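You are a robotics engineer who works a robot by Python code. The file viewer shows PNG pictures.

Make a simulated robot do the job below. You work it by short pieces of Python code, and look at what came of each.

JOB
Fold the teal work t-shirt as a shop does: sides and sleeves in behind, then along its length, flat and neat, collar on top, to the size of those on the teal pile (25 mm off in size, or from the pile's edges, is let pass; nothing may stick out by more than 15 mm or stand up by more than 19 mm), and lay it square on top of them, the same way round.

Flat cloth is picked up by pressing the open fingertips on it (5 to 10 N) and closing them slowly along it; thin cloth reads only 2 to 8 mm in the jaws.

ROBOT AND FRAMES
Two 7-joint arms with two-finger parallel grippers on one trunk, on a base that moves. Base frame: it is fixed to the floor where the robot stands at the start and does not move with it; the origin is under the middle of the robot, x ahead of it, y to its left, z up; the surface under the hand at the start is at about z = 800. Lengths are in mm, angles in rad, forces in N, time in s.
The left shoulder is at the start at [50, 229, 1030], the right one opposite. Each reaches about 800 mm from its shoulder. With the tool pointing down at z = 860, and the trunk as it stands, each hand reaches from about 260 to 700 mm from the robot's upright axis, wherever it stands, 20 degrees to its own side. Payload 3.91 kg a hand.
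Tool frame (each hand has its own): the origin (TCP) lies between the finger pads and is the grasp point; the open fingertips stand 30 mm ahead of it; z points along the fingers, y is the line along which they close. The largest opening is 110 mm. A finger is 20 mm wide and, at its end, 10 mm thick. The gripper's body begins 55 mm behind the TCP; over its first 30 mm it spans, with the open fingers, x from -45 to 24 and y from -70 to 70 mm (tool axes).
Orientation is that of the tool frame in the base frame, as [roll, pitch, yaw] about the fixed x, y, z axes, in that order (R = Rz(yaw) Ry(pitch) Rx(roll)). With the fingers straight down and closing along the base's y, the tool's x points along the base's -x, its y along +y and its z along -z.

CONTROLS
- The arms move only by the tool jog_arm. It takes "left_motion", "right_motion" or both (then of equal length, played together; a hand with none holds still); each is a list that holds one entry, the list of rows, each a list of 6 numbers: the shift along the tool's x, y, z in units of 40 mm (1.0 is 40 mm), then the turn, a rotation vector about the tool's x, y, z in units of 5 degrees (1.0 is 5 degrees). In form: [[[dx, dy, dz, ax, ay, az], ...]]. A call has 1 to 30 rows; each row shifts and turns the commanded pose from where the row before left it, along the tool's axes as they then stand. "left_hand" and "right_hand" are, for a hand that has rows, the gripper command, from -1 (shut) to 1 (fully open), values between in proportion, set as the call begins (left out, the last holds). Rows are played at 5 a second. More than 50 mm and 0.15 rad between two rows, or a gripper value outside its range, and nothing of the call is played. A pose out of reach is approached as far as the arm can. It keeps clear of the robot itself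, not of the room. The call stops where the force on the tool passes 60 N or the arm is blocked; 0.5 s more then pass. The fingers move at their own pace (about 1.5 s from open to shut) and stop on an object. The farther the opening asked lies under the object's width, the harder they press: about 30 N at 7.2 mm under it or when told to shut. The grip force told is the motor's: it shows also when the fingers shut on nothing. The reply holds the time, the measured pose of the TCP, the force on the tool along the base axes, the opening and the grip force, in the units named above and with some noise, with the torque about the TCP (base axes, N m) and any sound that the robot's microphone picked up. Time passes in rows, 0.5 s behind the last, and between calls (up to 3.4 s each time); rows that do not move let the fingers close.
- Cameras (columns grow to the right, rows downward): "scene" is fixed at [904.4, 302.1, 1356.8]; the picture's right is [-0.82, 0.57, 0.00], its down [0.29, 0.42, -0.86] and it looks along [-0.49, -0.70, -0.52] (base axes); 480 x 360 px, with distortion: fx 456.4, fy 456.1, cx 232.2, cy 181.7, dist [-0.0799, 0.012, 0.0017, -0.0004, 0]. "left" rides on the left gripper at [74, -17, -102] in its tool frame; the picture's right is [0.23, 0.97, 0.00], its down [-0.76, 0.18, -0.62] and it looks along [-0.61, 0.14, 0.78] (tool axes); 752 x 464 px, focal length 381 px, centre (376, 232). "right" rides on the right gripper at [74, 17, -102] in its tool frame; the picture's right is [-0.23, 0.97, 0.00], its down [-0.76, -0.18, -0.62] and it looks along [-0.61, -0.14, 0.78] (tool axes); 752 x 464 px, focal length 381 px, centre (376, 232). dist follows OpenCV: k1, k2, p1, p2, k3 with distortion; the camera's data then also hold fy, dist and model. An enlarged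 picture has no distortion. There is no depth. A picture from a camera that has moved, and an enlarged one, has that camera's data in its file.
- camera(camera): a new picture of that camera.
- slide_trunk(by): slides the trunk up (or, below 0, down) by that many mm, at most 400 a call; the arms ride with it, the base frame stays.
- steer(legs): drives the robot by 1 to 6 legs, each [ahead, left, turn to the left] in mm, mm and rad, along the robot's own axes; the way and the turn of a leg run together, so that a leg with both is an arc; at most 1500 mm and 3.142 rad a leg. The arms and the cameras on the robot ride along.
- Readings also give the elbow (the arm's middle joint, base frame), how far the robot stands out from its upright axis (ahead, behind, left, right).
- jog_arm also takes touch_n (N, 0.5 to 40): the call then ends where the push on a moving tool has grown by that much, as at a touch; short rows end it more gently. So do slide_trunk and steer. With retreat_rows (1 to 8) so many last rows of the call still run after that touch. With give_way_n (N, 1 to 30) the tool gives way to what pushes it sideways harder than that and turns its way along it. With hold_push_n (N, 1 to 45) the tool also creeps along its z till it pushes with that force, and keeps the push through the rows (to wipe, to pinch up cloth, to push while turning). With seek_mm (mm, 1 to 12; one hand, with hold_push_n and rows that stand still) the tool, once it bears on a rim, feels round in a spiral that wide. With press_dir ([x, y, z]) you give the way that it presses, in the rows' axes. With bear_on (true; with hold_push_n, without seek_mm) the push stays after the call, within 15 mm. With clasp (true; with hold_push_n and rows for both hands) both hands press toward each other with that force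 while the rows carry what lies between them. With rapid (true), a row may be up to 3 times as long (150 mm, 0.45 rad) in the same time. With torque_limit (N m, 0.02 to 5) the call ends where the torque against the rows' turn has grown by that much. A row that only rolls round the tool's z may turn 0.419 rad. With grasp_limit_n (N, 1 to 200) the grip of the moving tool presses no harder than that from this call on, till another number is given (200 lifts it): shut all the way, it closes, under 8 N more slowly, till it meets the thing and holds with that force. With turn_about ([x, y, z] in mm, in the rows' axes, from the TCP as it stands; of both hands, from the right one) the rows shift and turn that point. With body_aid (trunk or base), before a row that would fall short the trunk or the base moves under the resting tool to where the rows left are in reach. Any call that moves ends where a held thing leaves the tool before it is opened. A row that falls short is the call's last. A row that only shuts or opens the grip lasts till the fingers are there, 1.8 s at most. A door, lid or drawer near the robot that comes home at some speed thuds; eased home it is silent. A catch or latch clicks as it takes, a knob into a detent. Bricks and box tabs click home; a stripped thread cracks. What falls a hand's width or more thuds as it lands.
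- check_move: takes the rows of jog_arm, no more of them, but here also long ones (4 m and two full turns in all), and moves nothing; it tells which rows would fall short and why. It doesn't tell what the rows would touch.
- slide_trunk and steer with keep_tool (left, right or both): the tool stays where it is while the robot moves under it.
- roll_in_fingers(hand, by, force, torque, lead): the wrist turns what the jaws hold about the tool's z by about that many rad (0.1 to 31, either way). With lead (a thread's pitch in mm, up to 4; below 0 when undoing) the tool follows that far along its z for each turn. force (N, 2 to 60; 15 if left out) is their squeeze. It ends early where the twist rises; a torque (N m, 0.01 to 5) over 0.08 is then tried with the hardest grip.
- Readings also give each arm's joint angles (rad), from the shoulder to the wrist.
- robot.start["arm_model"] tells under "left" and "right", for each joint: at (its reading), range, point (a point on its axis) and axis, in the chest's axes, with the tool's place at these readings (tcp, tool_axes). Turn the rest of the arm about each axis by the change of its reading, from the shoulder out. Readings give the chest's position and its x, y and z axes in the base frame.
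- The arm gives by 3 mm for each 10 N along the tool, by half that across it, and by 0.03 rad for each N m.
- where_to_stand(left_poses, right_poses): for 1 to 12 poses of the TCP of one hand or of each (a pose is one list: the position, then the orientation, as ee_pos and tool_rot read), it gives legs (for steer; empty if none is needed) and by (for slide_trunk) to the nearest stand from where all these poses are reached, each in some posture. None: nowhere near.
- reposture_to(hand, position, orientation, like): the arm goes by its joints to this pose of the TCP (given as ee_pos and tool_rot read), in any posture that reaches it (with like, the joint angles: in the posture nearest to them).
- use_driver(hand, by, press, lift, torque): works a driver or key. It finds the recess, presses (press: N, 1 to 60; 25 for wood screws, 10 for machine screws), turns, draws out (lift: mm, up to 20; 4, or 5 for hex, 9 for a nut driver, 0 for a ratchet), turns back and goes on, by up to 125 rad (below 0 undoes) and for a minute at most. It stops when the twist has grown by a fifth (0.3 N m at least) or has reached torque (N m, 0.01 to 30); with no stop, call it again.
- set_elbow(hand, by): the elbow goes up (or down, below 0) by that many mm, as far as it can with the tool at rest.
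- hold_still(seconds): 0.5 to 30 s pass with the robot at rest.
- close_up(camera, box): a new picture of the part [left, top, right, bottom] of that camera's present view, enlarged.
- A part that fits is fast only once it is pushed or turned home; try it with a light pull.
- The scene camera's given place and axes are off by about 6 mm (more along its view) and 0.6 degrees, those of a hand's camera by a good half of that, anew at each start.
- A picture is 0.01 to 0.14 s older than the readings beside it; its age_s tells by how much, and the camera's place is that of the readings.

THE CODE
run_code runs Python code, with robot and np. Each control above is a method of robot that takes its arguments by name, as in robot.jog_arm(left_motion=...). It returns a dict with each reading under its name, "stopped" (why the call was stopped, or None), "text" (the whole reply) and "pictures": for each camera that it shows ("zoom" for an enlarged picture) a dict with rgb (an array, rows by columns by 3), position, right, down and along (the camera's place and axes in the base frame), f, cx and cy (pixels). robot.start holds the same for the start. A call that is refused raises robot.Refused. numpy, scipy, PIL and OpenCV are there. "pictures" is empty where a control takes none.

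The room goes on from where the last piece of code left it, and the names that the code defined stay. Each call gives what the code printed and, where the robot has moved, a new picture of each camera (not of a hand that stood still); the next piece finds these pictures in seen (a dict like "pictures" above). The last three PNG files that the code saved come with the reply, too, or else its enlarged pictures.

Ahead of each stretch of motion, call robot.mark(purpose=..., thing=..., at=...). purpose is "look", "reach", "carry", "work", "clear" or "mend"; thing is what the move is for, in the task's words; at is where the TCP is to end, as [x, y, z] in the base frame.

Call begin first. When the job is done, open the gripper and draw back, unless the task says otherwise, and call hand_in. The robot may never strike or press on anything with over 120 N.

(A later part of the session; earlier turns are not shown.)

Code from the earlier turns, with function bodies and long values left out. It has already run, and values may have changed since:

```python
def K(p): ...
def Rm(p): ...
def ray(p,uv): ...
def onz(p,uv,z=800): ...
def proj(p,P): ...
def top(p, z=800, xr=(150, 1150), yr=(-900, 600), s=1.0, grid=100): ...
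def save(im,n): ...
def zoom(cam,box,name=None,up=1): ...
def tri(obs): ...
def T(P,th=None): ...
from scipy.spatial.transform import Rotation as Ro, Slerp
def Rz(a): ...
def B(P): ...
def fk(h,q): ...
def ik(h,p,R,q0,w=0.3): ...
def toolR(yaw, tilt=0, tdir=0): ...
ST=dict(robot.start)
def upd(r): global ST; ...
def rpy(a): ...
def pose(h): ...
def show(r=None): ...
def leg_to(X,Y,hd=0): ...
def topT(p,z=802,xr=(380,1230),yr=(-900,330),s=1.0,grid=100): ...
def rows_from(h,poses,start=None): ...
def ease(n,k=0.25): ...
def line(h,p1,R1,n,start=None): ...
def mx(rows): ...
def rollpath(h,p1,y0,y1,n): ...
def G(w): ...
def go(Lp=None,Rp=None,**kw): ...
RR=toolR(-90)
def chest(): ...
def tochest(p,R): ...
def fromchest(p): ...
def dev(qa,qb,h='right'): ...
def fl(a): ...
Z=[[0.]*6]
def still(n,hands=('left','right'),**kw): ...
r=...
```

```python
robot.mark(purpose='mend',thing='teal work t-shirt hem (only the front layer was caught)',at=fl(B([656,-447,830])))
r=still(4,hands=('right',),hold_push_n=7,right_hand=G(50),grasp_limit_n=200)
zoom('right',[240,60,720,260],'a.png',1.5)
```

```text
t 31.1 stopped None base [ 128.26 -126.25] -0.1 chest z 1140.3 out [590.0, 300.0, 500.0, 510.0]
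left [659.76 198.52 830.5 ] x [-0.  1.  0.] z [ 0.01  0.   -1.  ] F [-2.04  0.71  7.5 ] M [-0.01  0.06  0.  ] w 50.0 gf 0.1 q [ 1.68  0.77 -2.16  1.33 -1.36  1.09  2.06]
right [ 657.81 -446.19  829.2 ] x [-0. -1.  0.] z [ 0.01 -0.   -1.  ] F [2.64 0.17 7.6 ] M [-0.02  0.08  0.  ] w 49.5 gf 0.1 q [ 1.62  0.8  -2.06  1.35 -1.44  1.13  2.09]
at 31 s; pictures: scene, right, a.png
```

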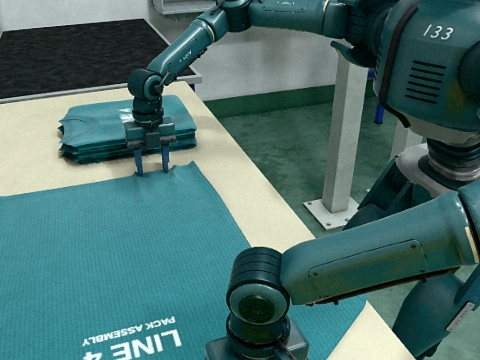

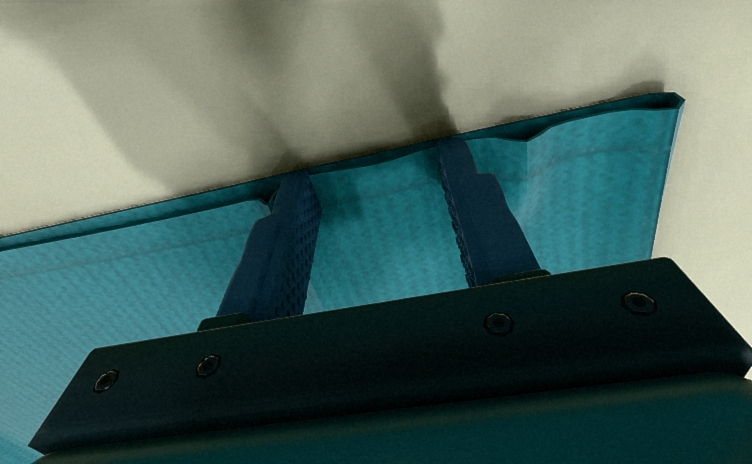

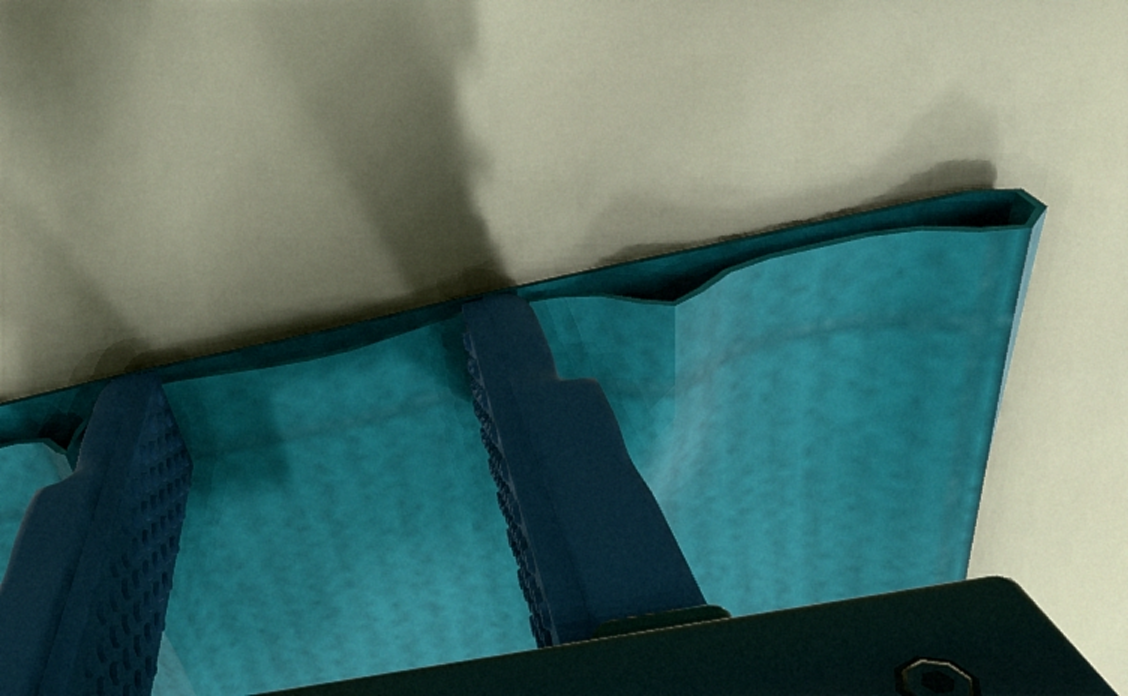

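```python
robot.mark(purpose='reach',thing='teal work t-shirt, hem edge at the near fold line',at=fl(B([656,-445,830])))
p,R=pose('right')
path=[(np.r_[p[:2],845],RR)]
n=12
for i,s in enumerate(ease(n,0.12)):
    z=850+14*np.sin(np.pi*min(1,(i+1)/n))-(8 if i==n-1 else 0)
    path.append((np.array([656,-446,z]),toolR(-90+90*s,3*s,90)))
path.append((np.array([656,-446.5,838]),toolR(0,3,90)))
print(mx(rows_from('right',path)))
go(None,path)
r=still(1,hands=('right',),right_hand=G(38))
```

```text
(np.float64(15.8), np.float64(0.143))
t 34.2 stopped None base [ 128.26 -126.25] -0.1 chest z 1141.3 out [630.0, 300.0, 500.0, 520.0]
left [659.76 198.52 830.5 ] x [-0.  1.  0.] z [ 0.01  0.   -1.  ] F [-2.48  0.8   7.5 ] M [ 0.04  0.06 -0.01] w 50.0 gf 0.1 q [ 1.68  0.77 -2.16  1.33 -1.36  1.09  2.06]
right [ 653.5  -447.11  834.6 ] x [ 1.    0.01 -0.01] z [-0.01  0.05 -1.  ] F [-0.53 -0.34  1.5 ] M [ 0.   -0.05 -0.01] w 50.2 gf 0.2 q [ 1.56  0.84 -1.95  1.35 -1.43  1.18  0.46]
t 34.9 stopped None base [ 128.26 -126.25] -0.1 chest z 1141.3 out [630.0, 300.0, 500.0, 520.0]
left [659.76 198.52 830.5 ] x [-0.  1.  0.] z [ 0.01  0.   -1.  ] F [-2.39  0.83  7.5 ] M [ 0.02  0.05 -0.01] w 50.0 gf 0.1 q [ 1.68  0.77 -2.16  1.33 -1.36  1.09  2.06]
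right [ 653.94 -446.79  834.4 ] x [ 1.    0.01 -0.01] z [-0.01  0.05 -1.  ] F [-0.32  0.02  1.4 ] M [-0.03 -0.03 -0.01] w 38.1 gf 0.1 q [ 1.56  0.84 -1.95  1.35 -1.43  1.18  0.46]
at 35 s; pictures: scene, right
```

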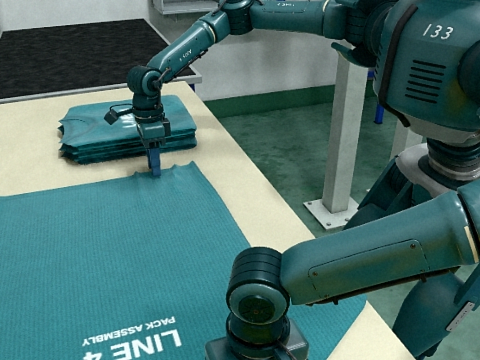

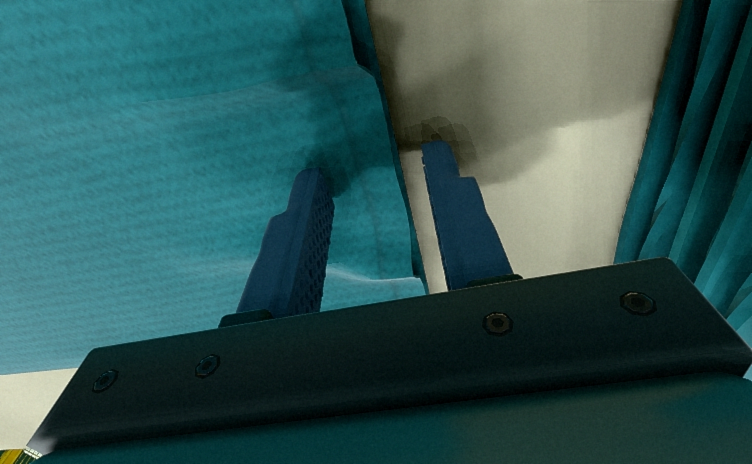

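```python
m0=T(np.array(ST['right_moment']));f0=T(np.array(ST['right_force']))
r=still(5,hands=('right',),hold_push_n=8)
dm=T(np.array(ST['right_moment']))-m0;df=T(np.array(ST['right_force']))-f0
print(df,dm,'lever along Y (mm):',(dm[0]-0.03*df[1])/df[2]*1000)
zoom('right',[280,100,480,220],'a.png',1.5)
```

```text
t 36.1 stopped None base [ 128.26 -126.25] -0.1 chest z 1141.3 out [630.0, 300.0, 500.0, 520.0]
left [659.76 198.52 830.6 ] x [-0.  1.  0.] z [ 0.01  0.   -1.  ] F [-1.85  0.35  6.6 ] M [0.04 0.03 0.  ] w 50.0 gf 0.1 q [ 1.68  0.77 -2.16  1.33 -1.36  1.09  2.06]
right [ 654.13 -446.74  827.6 ] x [ 1.    0.01 -0.  ] z [-0.01  0.05 -1.  ] F [-0.67 -1.    4.9 ] M [-0.15  0.    0.02] w 38.2 gf 0.4 q [ 1.55  0.83 -1.95  1.34 -1.44  1.16  0.46]
[-0.35 -1.02  3.5 ] [-0.11  0.03  0.03] lever along Y (mm): -23.208480711827047
at 36 s; pictures: scene, right, a.png
```

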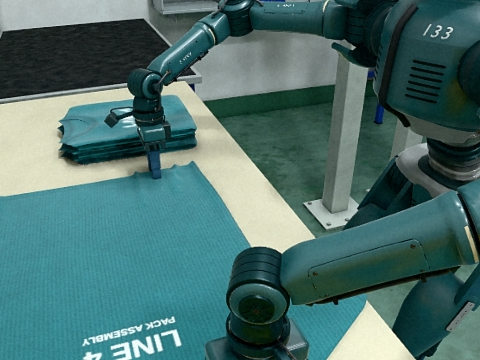

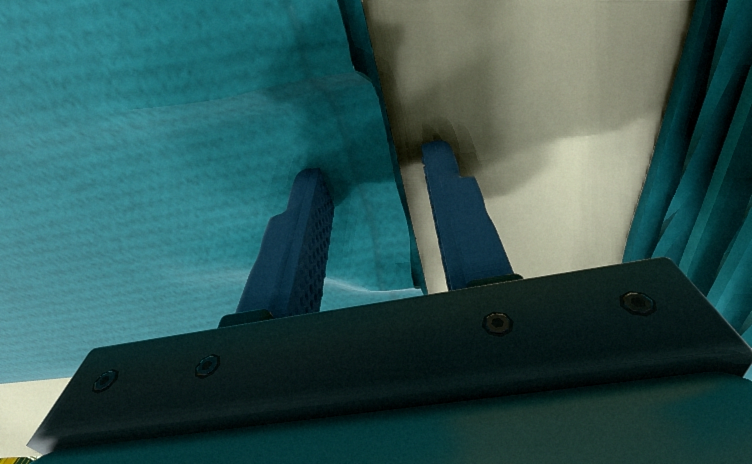

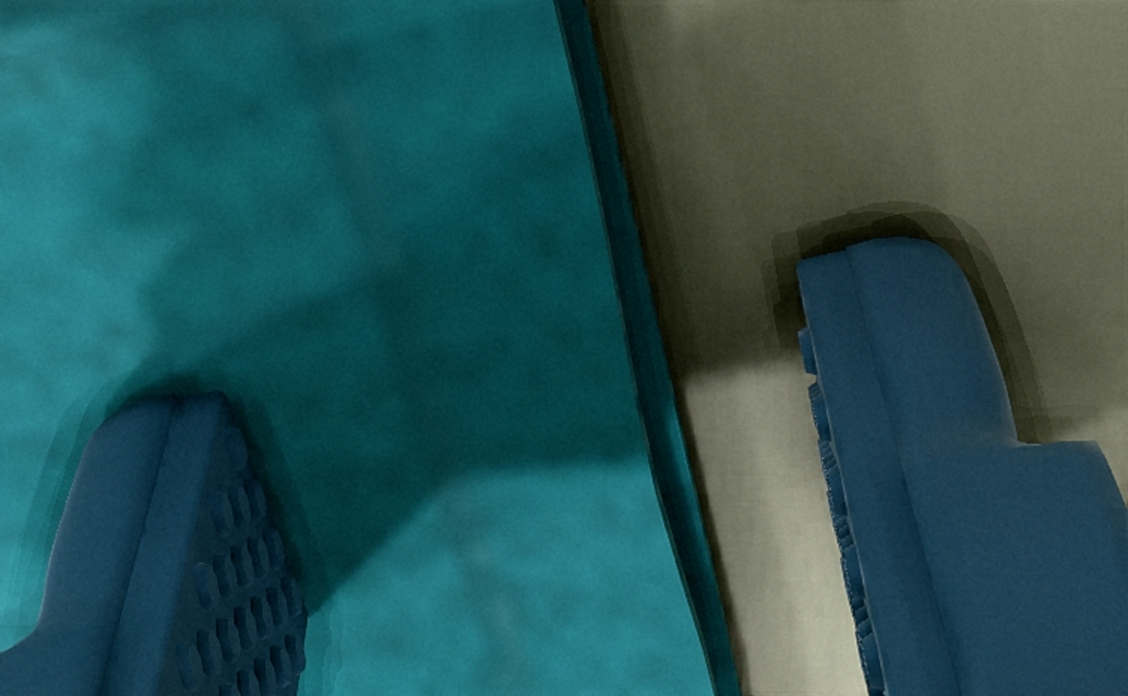

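```python
def rel(h,d,n=1):
    R=pose(h)[1];v=R.T@np.array(d,float)/40/n
    return [[*fl(v),0.,0.,0.] for _ in range(n)]
robot.mark(purpose='work',thing='teal work t-shirt: pinch both layers of the hem',at=fl(B([654,-430,828])))
for w in (30,22,14):
    r=upd(robot.jog_arm(right_motion=[rel('right',[0,4,0])],right_hand=G(w),hold_push_n=7));print(r['time'],pose('right')[0],r['right_force'],r['right_grip_width'],r['right_gripper_force'])
zoom('right',[280,100,480,220],'a.png',1.5)
```

```text
36.9 [ 654.   -443.47  827.5 ] [-1.3, -2.5, 5.1] 30.3 0.1
38.0 [ 654.51 -438.68  827.3 ] [-1.5, -1.8, 5.1] 25.2 0.0
38.5 [ 654.25 -434.51  827.5 ] [-0.4, -1.4, 6.3] 12.6 0.0
at 39 s; pictures: scene, right, a.png
```

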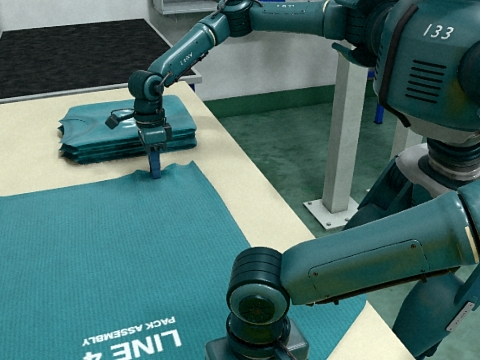

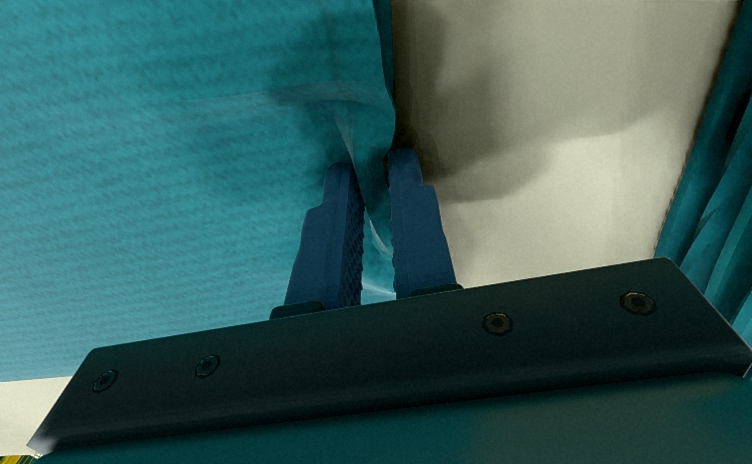

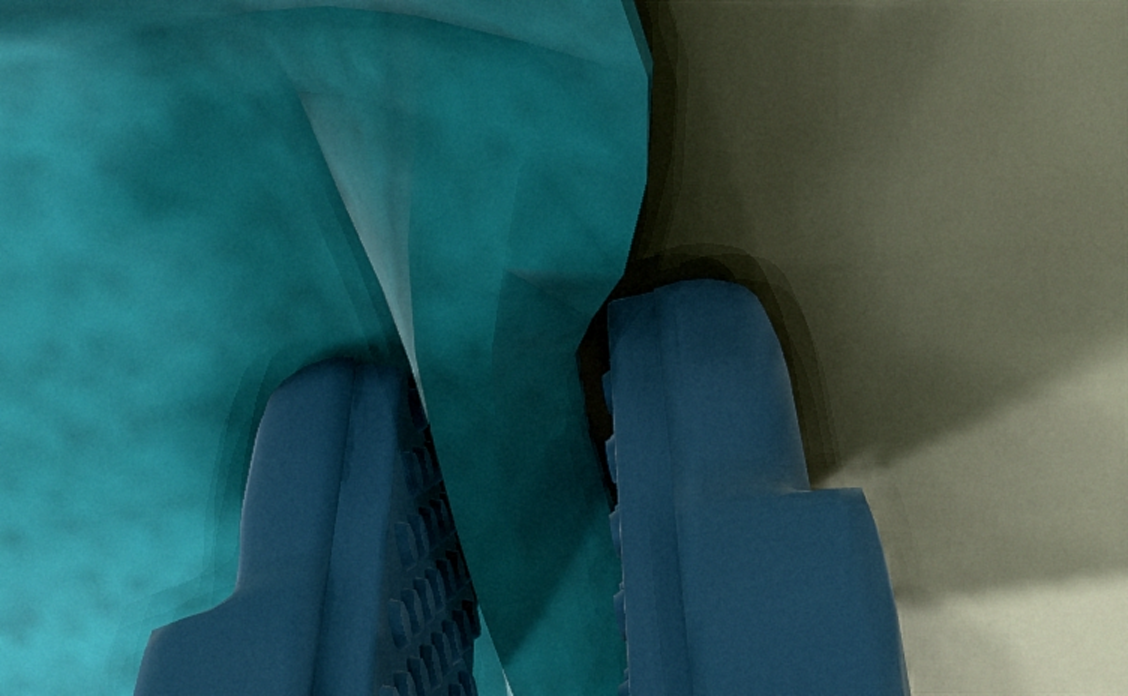

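```python
r=upd(robot.jog_arm(right_motion=[rel('right',[0,3,0])+Z*2],right_hand=-1,hold_push_n=7));show()
robot.mark(purpose='work',thing='teal work t-shirt: pinch the shoulder at the near fold line',at=fl(B([659,198,830])))
r=still(4,hands=('left',),hold_push_n=7,left_hand=-1)
zoom('right',[280,100,480,220],'a.png',1.5)
zoom('left',[280,90,480,210],'b.png',1.5)
```

```text
t 39.4 stopped None base [ 128.26 -126.25] -0.1 chest z 1141.3 out [630.0, 300.0, 500.0, 510.0]
left [659.76 198.52 830.5 ] x [-0.  1.  0.] z [ 0.01  0.   -1.  ] F [-2.02  0.61  7.7 ] M [0.03 0.07 0.  ] w 50.0 gf 0.2 q [ 1.67  0.77 -2.16  1.33 -1.36  1.09  2.06]
right [ 654.32 -431.19  827.8 ] x [1.   0.01 0.  ] z [-0.    0.05 -1.  ] F [-0.9  -0.13  6.7 ] M [ 0.01 -0.02 -0.02] w 5.3 gf 6.1 q [ 1.55  0.81 -1.95  1.36 -1.45  1.16  0.5 ]
t 45.2 stopped None base [ 128.26 -126.25] -0.1 chest z 1141.3 out [630.0, 300.0, 500.0, 510.0]
left [661.32 198.1  830.8 ] x [-0.  1.  0.] z [ 0.01  0.   -1.  ] F [ 1.8  -0.56  7.6 ] M [ 0.01 -0.07  0.  ] w 4.9 gf 5.1 q [ 1.67  0.76 -2.15  1.33 -1.36  1.09  2.06]
right [ 654.39 -431.07  827.7 ] x [ 1.    0.01 -0.  ] z [-0.    0.05 -1.  ] F [-1.72 -0.14  7.4 ] M [-0.01  0.02 -0.01] w 5.3 gf 6.3 q [ 1.55  0.81 -1.95  1.36 -1.45  1.16  0.51]
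at 45 s; pictures: scene, right, left, a.png, b.png
```

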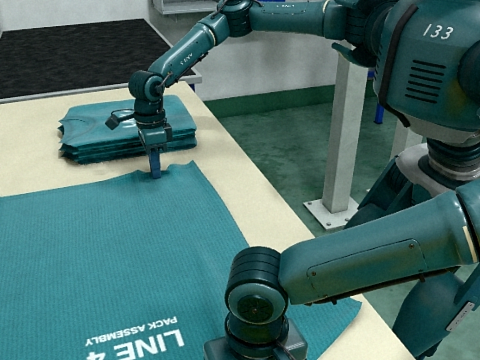

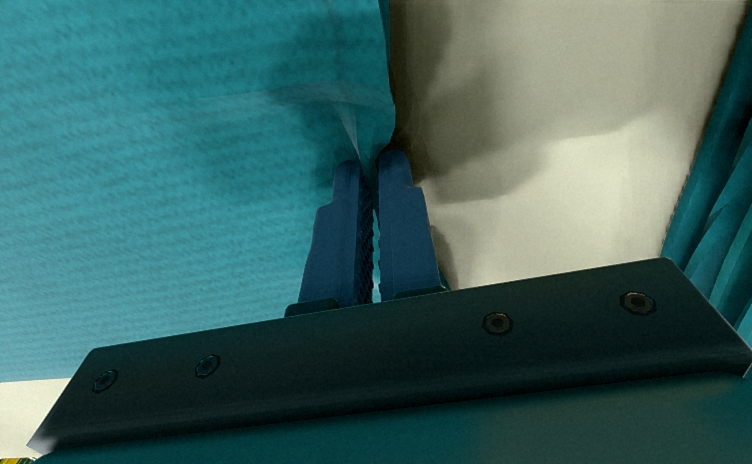

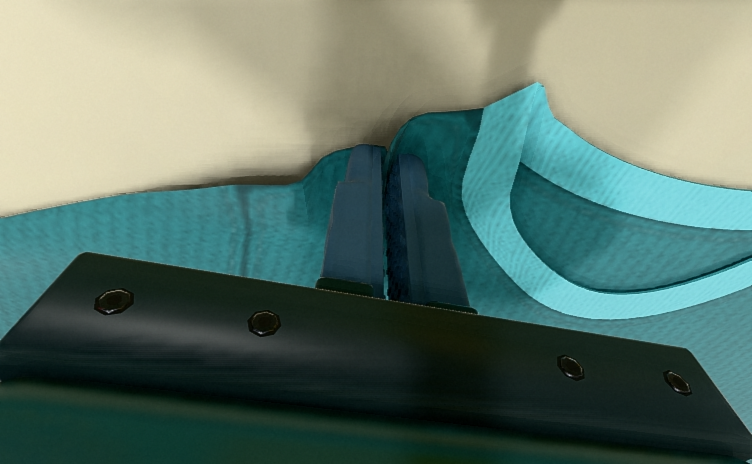

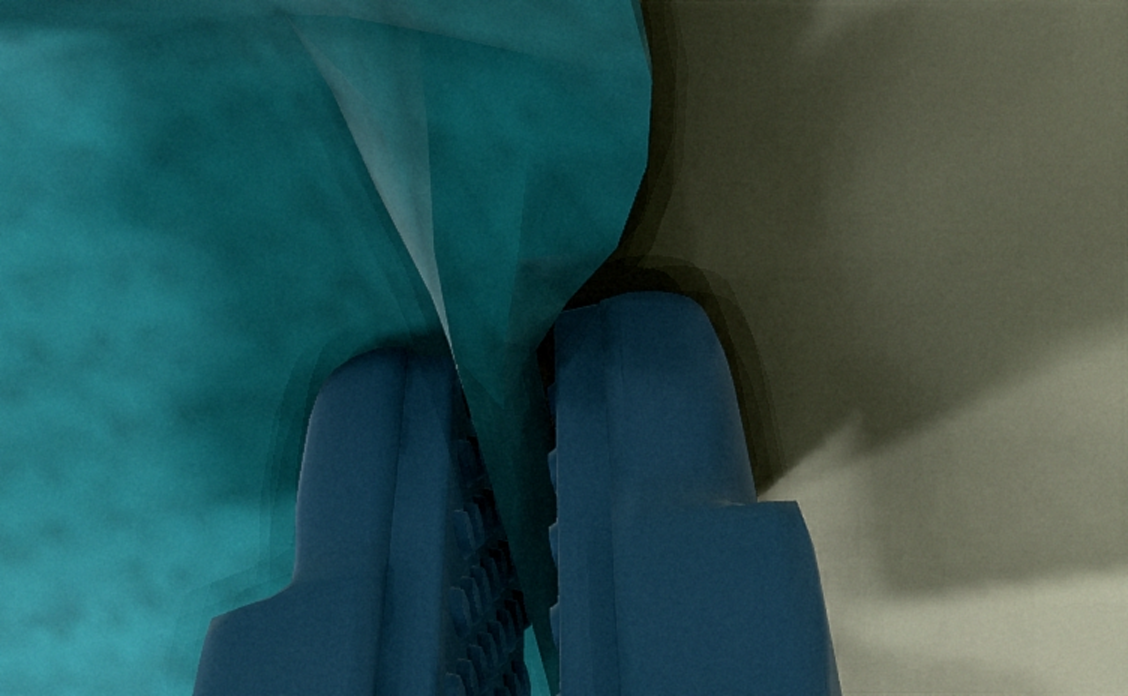

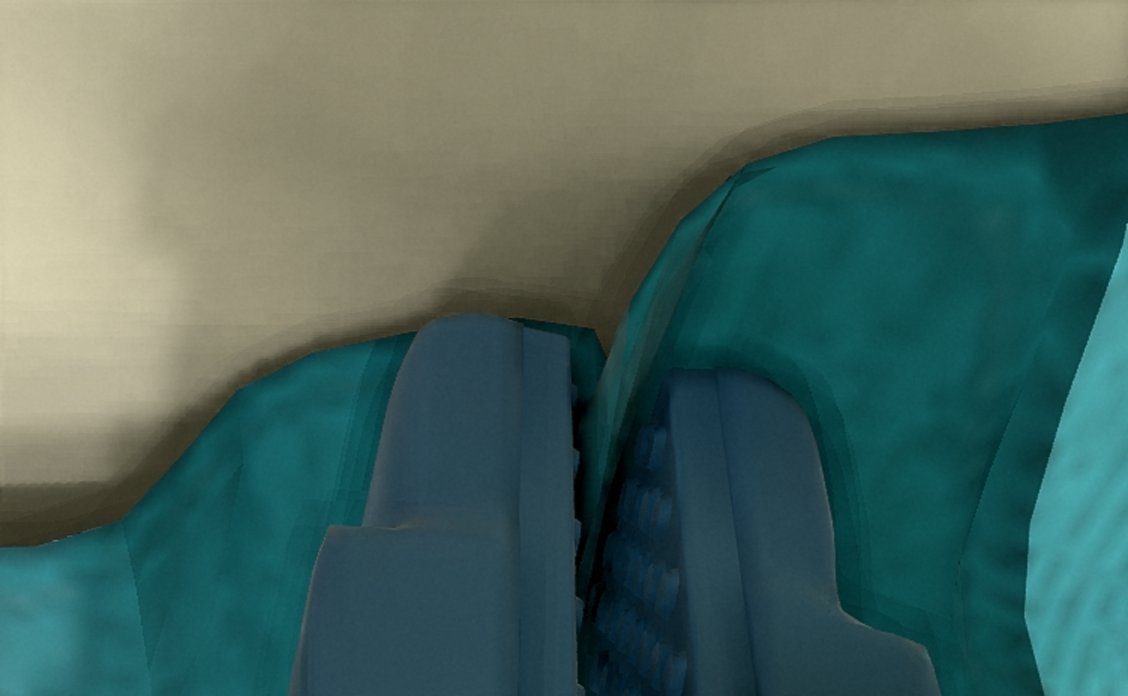

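```python
robot.mark(purpose='work',thing='teal work t-shirt: fold the near side and sleeve in behind',at=fl(B([690,200,940])))
r=go(line('left',[690,200,943],toolR(90),8),line('right',[685,-433,940],toolR(0,8,90),8))
zoom('scene',[80,70,260,220],'a.png',2)
```

```text
t 47.2 stopped None base [ 128.26 -126.25] -0.1 chest z 1140.9 out [660.0, 300.0, 490.0, 510.0]
left [689.42 199.32 938.  ] x [-0.  1.  0.] z [-0.  0. -1.] F [ 0.35 -0.94 -0.3 ] M [ 0.03 -0.    0.  ] w 4.2 gf 3.9 q [ 1.83  0.74 -2.08  1.24 -1.28  1.33  1.99]
right [ 685.58 -433.79  937.4 ] x [ 1. -0. -0.] z [-0.    0.14 -0.99] F [-0.13  0.9   0.9 ] M [-0.05 -0.02 -0.03] w 5.3 gf 5.6 q [ 1.69  0.81 -1.83  1.25 -1.31  1.38  0.4 ]
at 47 s; pictures: scene, right, left, a.png
```

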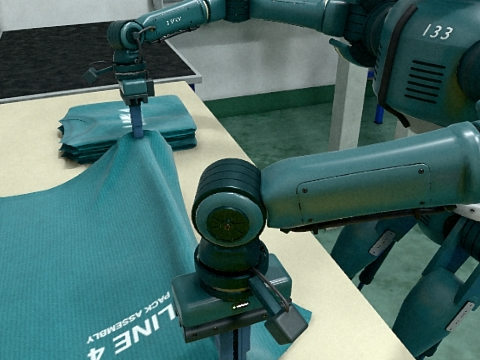

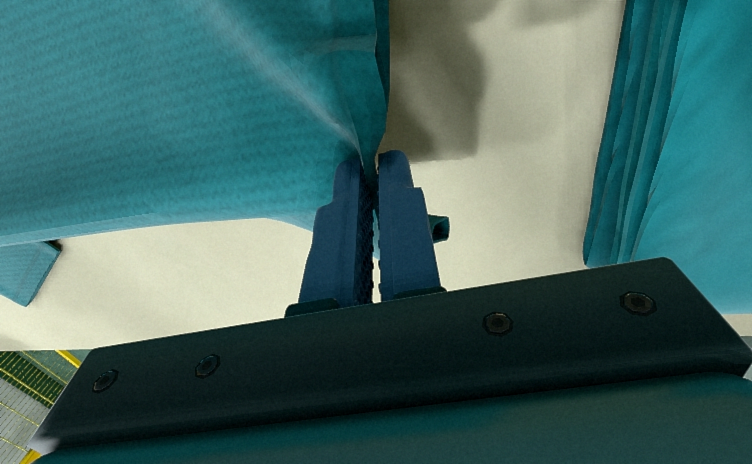

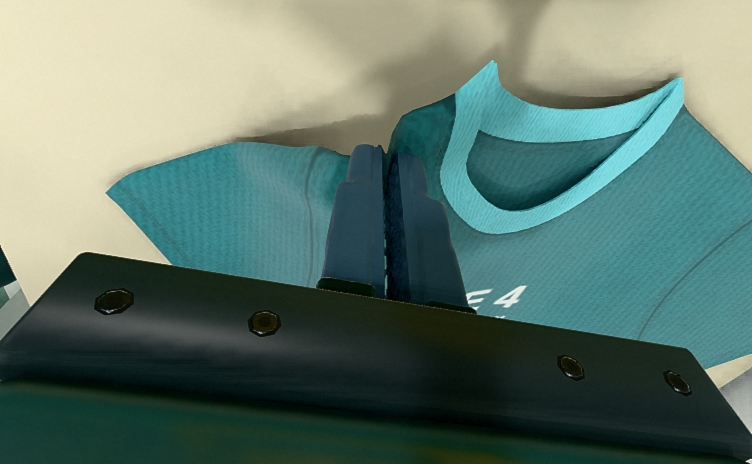

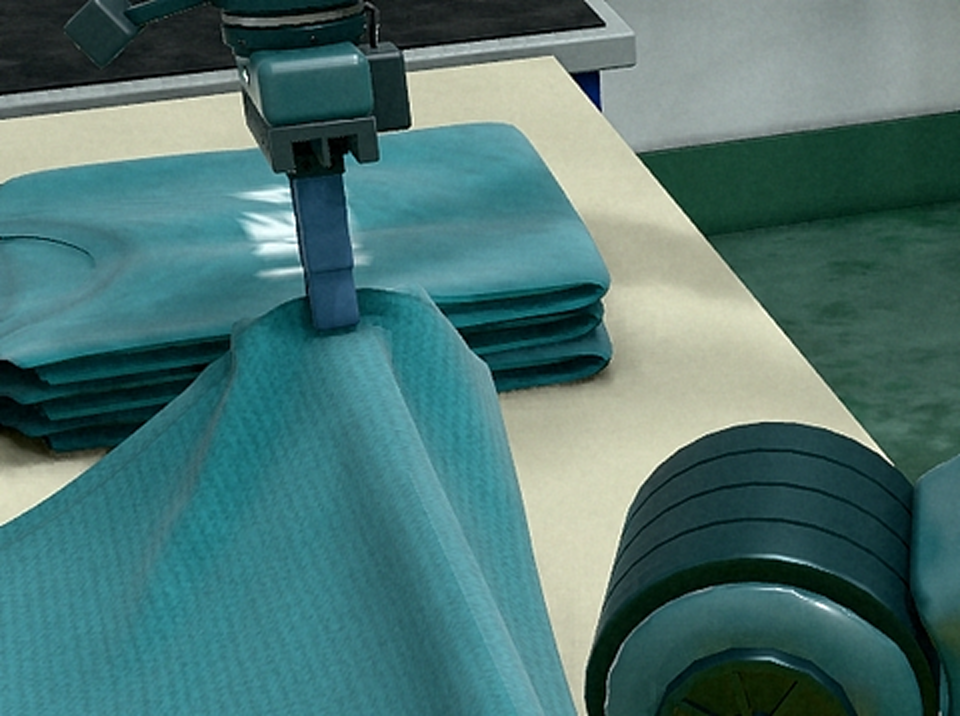

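```python
zoom('right',[280,0,520,270],'a.png',1.5)
zoom('left',[220,40,540,240],'b.png',1.5)
```

```text
at 48 s; pictures: a.png, b.png
```

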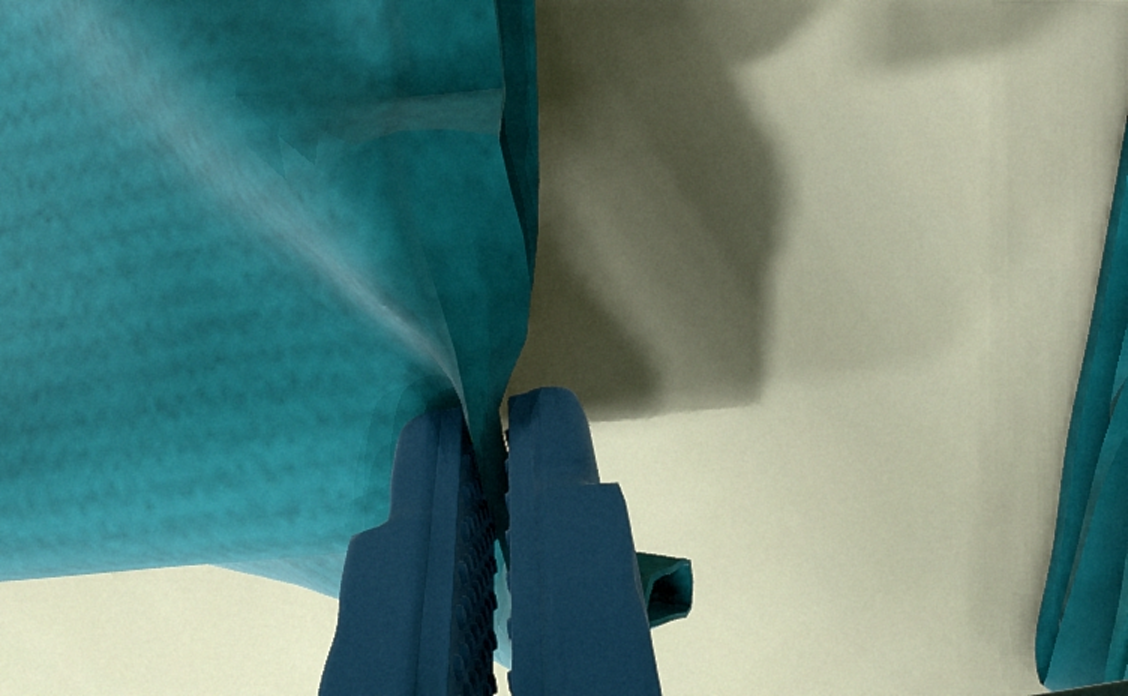

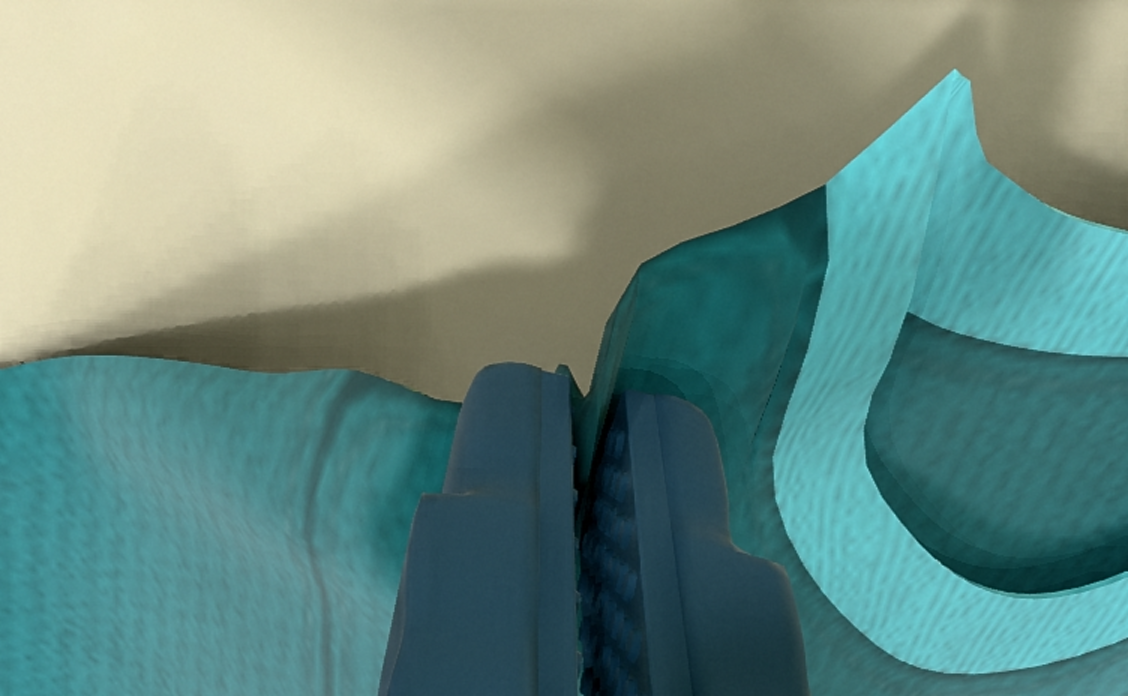

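```python
def Ry(deg): return Ro.from_euler('y',np.radians(deg)).as_matrix()
def tip(h):
    p,R=pose(h);return p+30*R[:,2]
def tcp(t,R): return (np.array(t,float)-30*R[:,2],R)
def OL(phi): return Ry(-phi)@toolR(90)
def OR(phi,psi): return Ry(-phi)@toolR(0,psi,90)
print(tip('left'),tip('right'))
def fold_path(keys,n,k=0.25):
    # keys: rows of [X,z,phi,psi,YL,YR,dXR]; smooth curve through them, even speed
    from scipy.interpolate import PchipInterpolator
    keys=np.array(keys,float);d=np.r_[0,np.cumsum(np.linalg.norm(np.diff(keys[:,:2],axis=0),axis=1))]
    f=PchipInterpolator(d/d[-1],keys);Lp=[];Rp=[]
    for s in ease(n,k):
        X,z,phi,psi,YL,YR,dX=f(s)
        Lp.append(tcp([X,YL,z],OL(phi)));Rp.append(tcp([X+dX,YR,z],OR(phi,psi)))
    return Lp,Rp
def chk(Lp,Rp):
    a=rows_from('left',Lp);b=rows_from('right',Rp);print(mx(a),mx(b))
    print(robot.check_move(left_motion=[a],right_motion=[b])['text'])
up=fold_path([[689.4,908,0,8,199.3,-429.6,-4],[725,1000,8,15,201,-431,-4],[770,1075,18,20,202,-432,-4]],10)
dn=fold_path([[770,1075,18,20,202,-432,-4],[620,950,28,20,202,-432,-4],[475,815,35,20,202,-432,-4]],20)
chk(up[0]+dn[0],up[1]+dn[1])
go(*up)
```

```text
[689.31 199.47 908.  ] [ 685.54 -429.5   907.71]
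(np.float64(24.7), np.float64(0.047)) (np.float64(24.6), np.float64(0.052))
every row is in reach
t 50.3 stopped None base [ 128.26 -126.25] -0.1 chest z 1140.2 out [690.0, 300.0, 470.0, 490.0]
left [ 761.57  202.82 1103.5 ] x [ 0.01  1.   -0.01] z [ 0.3  -0.01 -0.95] F [ 0.03 -0.92 -0.4 ] M [ 0.02  0.01 -0.01] w 4.2 gf 3.3 q [ 2.04  0.65 -1.98  1.01 -1.28  1.37  1.87]
right [ 757.96 -440.67 1101.  ] x [ 0.95 -0.    0.31] z [ 0.29  0.34 -0.9 ] F [-0.18  1.09  0.7 ] M [-0.06  0.05 -0.01] w 5.1 gf 5.9 q [ 1.86  0.74 -1.67  0.95 -1.18  1.41  0.16]
at 50 s; pictures: scene, right, left
```

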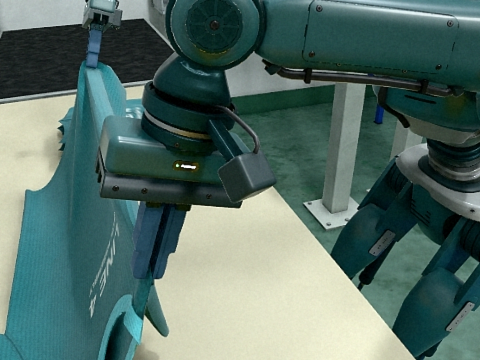

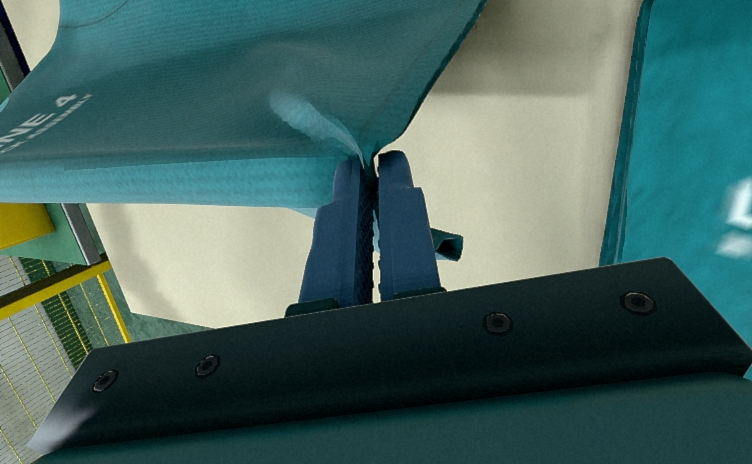

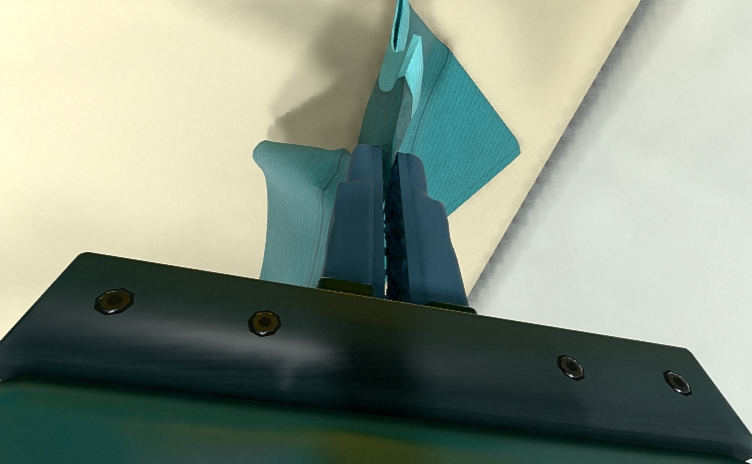

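```python
S3=dict(seen)
zs=zoom('scene',[60,200,220,360],'a.png',2)
zl=zoom('left',[220,100,420,300],'b.png',1.5)
x,e=tri([(S3['scene'],(165,335)),(S3['left'],(254,152))]);print(T(x),e)
x,e=tri([(S3['scene'],(150,316)),(S3['left'],(262,141))]);print(T(x),e)
print(T(onz(S3['left'],[[519,152],[450,214]],800)),T(onz(S3['scene'],[[27,191],[6,335]],800)))
```

```text
[741.63  84.25 850.47] [2.2, 2.2]
[751.45 135.59 938.93] [11.2, 11.2]
[[1109.43   73.78  800.  ]
 [1038.6   -38.19  800.  ]] [[ 944.37 -473.18  800.  ]
 [ 967.75  -37.23  800.  ]]
at 51 s; pictures: a.png, b.png
```

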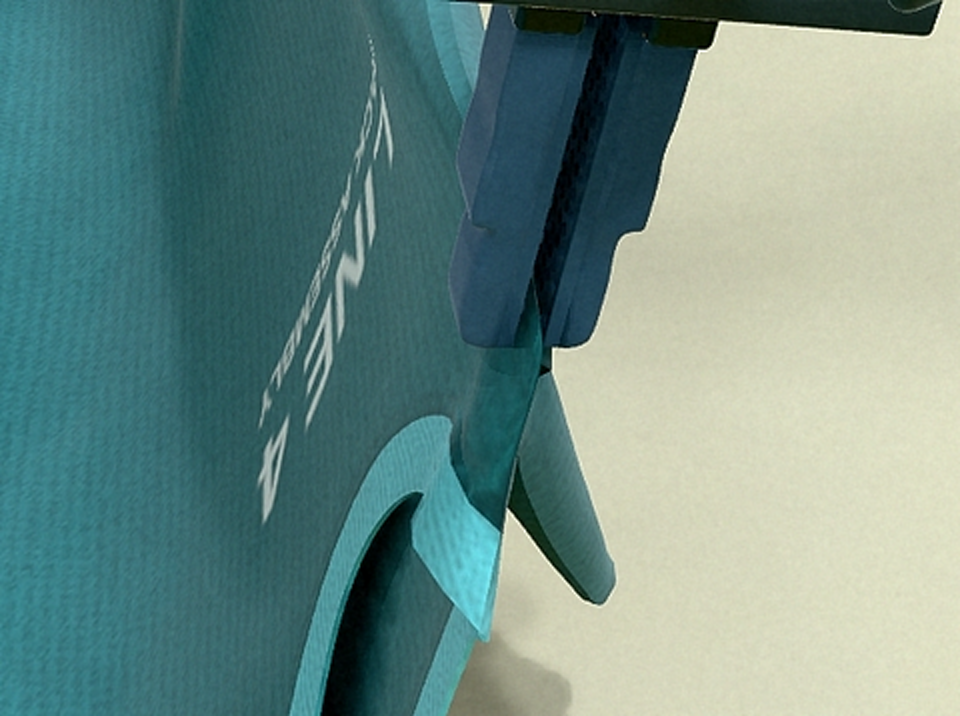

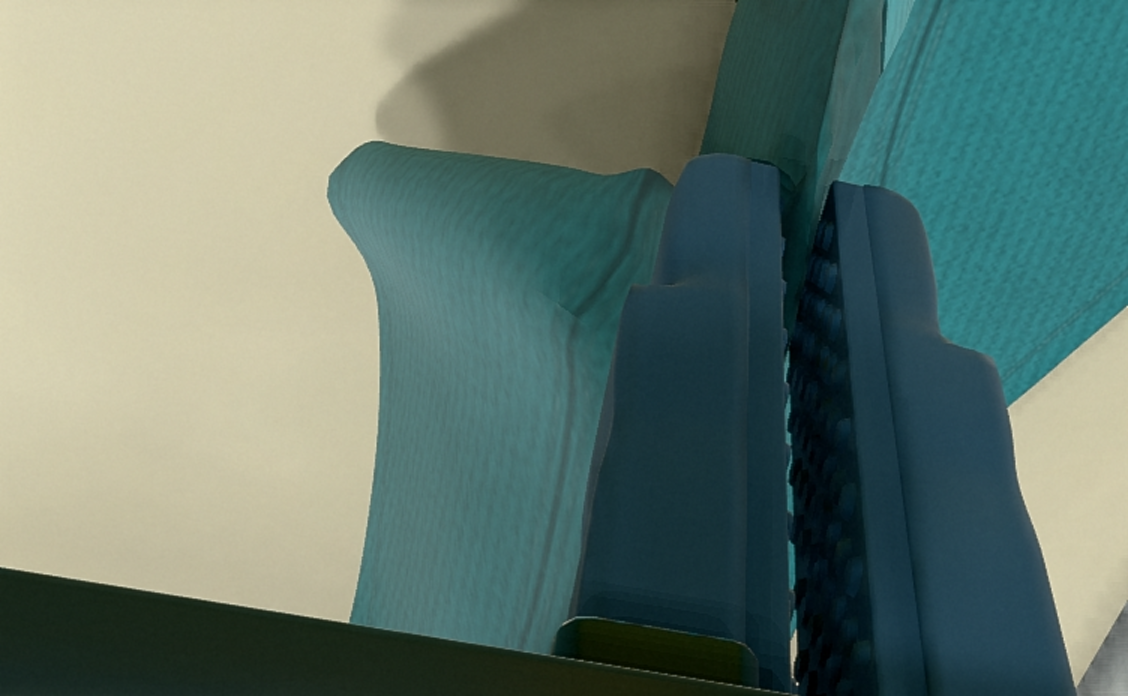

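```python
robot.mark(purpose='work',thing='teal work t-shirt: fold the near side and sleeve in behind',at=fl(B([445,202,840])))
dn=fold_path([[770,1075,18,20,202,-432,-4],[752,1030,20,20,202,-432,-4],[695,968,24,20,202,-432,-4],[628,907,29,20,202,-432,-4],[560,868,33,20,202,-432,-4]],17,0.15)
d2=fold_path([[560,868,33,20,202,-432,-4],[462,815,36,20,202,-432,-4]],8)
chk(dn[0]+d2[0],dn[1]+d2[1])
go(*dn)
```

```text
(np.float64(20.8), np.float64(0.02)) (np.float64(20.8), np.float64(0.02))
every row is in reach
t 54.9 stopped None base [ 128.26 -126.25] -0.1 chest z 1141.5 out [440.0, 300.0, 600.0, 600.0]
left [543.4 202.1 892.9] x [-0.01  1.    0.  ] z [ 0.55  0.01 -0.84] F [ 0.5  -1.11 -0.2 ] M [-0.03  0.02 -0.04] w 4.2 gf 3.8 q [ 1.76  1.42 -2.12  2.28 -2.33  0.96  2.7 ]
right [ 540.85 -442.66  892.  ] x [ 0.84 -0.    0.54] z [ 0.51  0.34 -0.79] F [0.64 1.51 0.9 ] M [-0.06  0.15  0.01] w 5.1 gf 5.6 q [ 1.48  1.55 -1.85  2.16 -1.84  0.62  0.57]
at 55 s; pictures: scene, right, left
```

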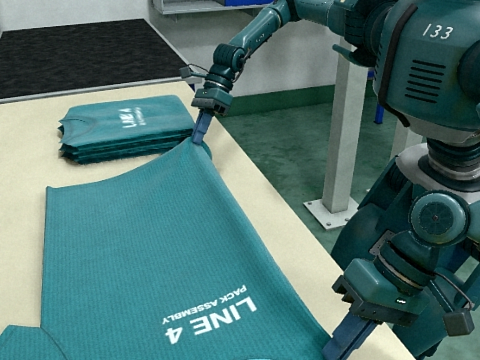

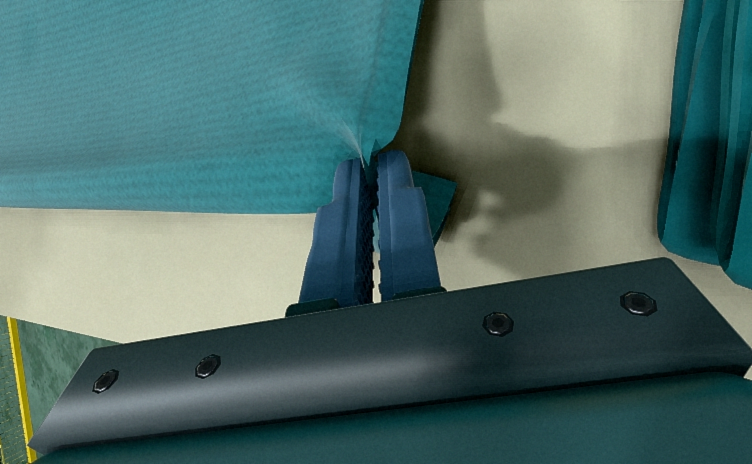

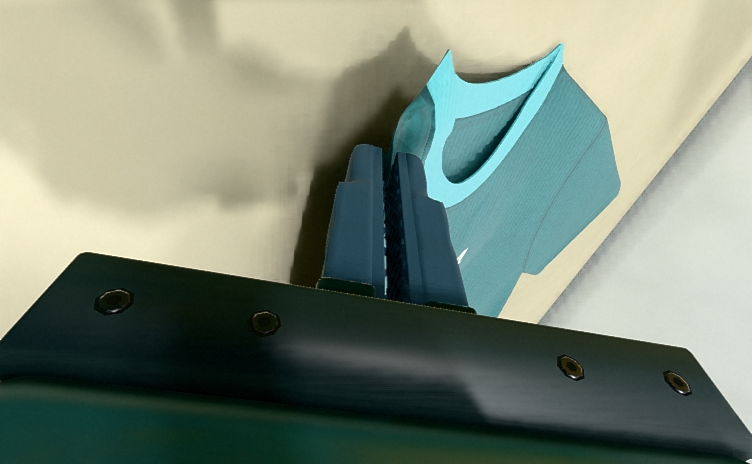

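```python
S4=dict(seen)
zoom('right',[300,90,540,290],'a.png',1.5)
zoom('scene',[150,110,260,200],'b.png',2)
for z in (798,805): print(T(onz(S4['right'],[[458,182],[415,172],[436,245],[420,0]],z)))
save(topT(S4['scene'],z=802,xr=(380,1100),yr=(-600,300),s=1.2,grid=50),'c.png')
```

```text
[[ 551.82 -449.86  798.  ]
 [ 557.63 -425.36  798.  ]
 [ 516.3  -438.    798.  ]
 [ 648.14 -427.87  798.  ]]
[[ 551.9  -451.32  805.  ]
 [ 557.51 -427.63  805.  ]
 [ 517.56 -439.85  805.  ]
 [ 645.   -430.06  805.  ]]
at 55 s; pictures: a.png, b.png, c.png
```

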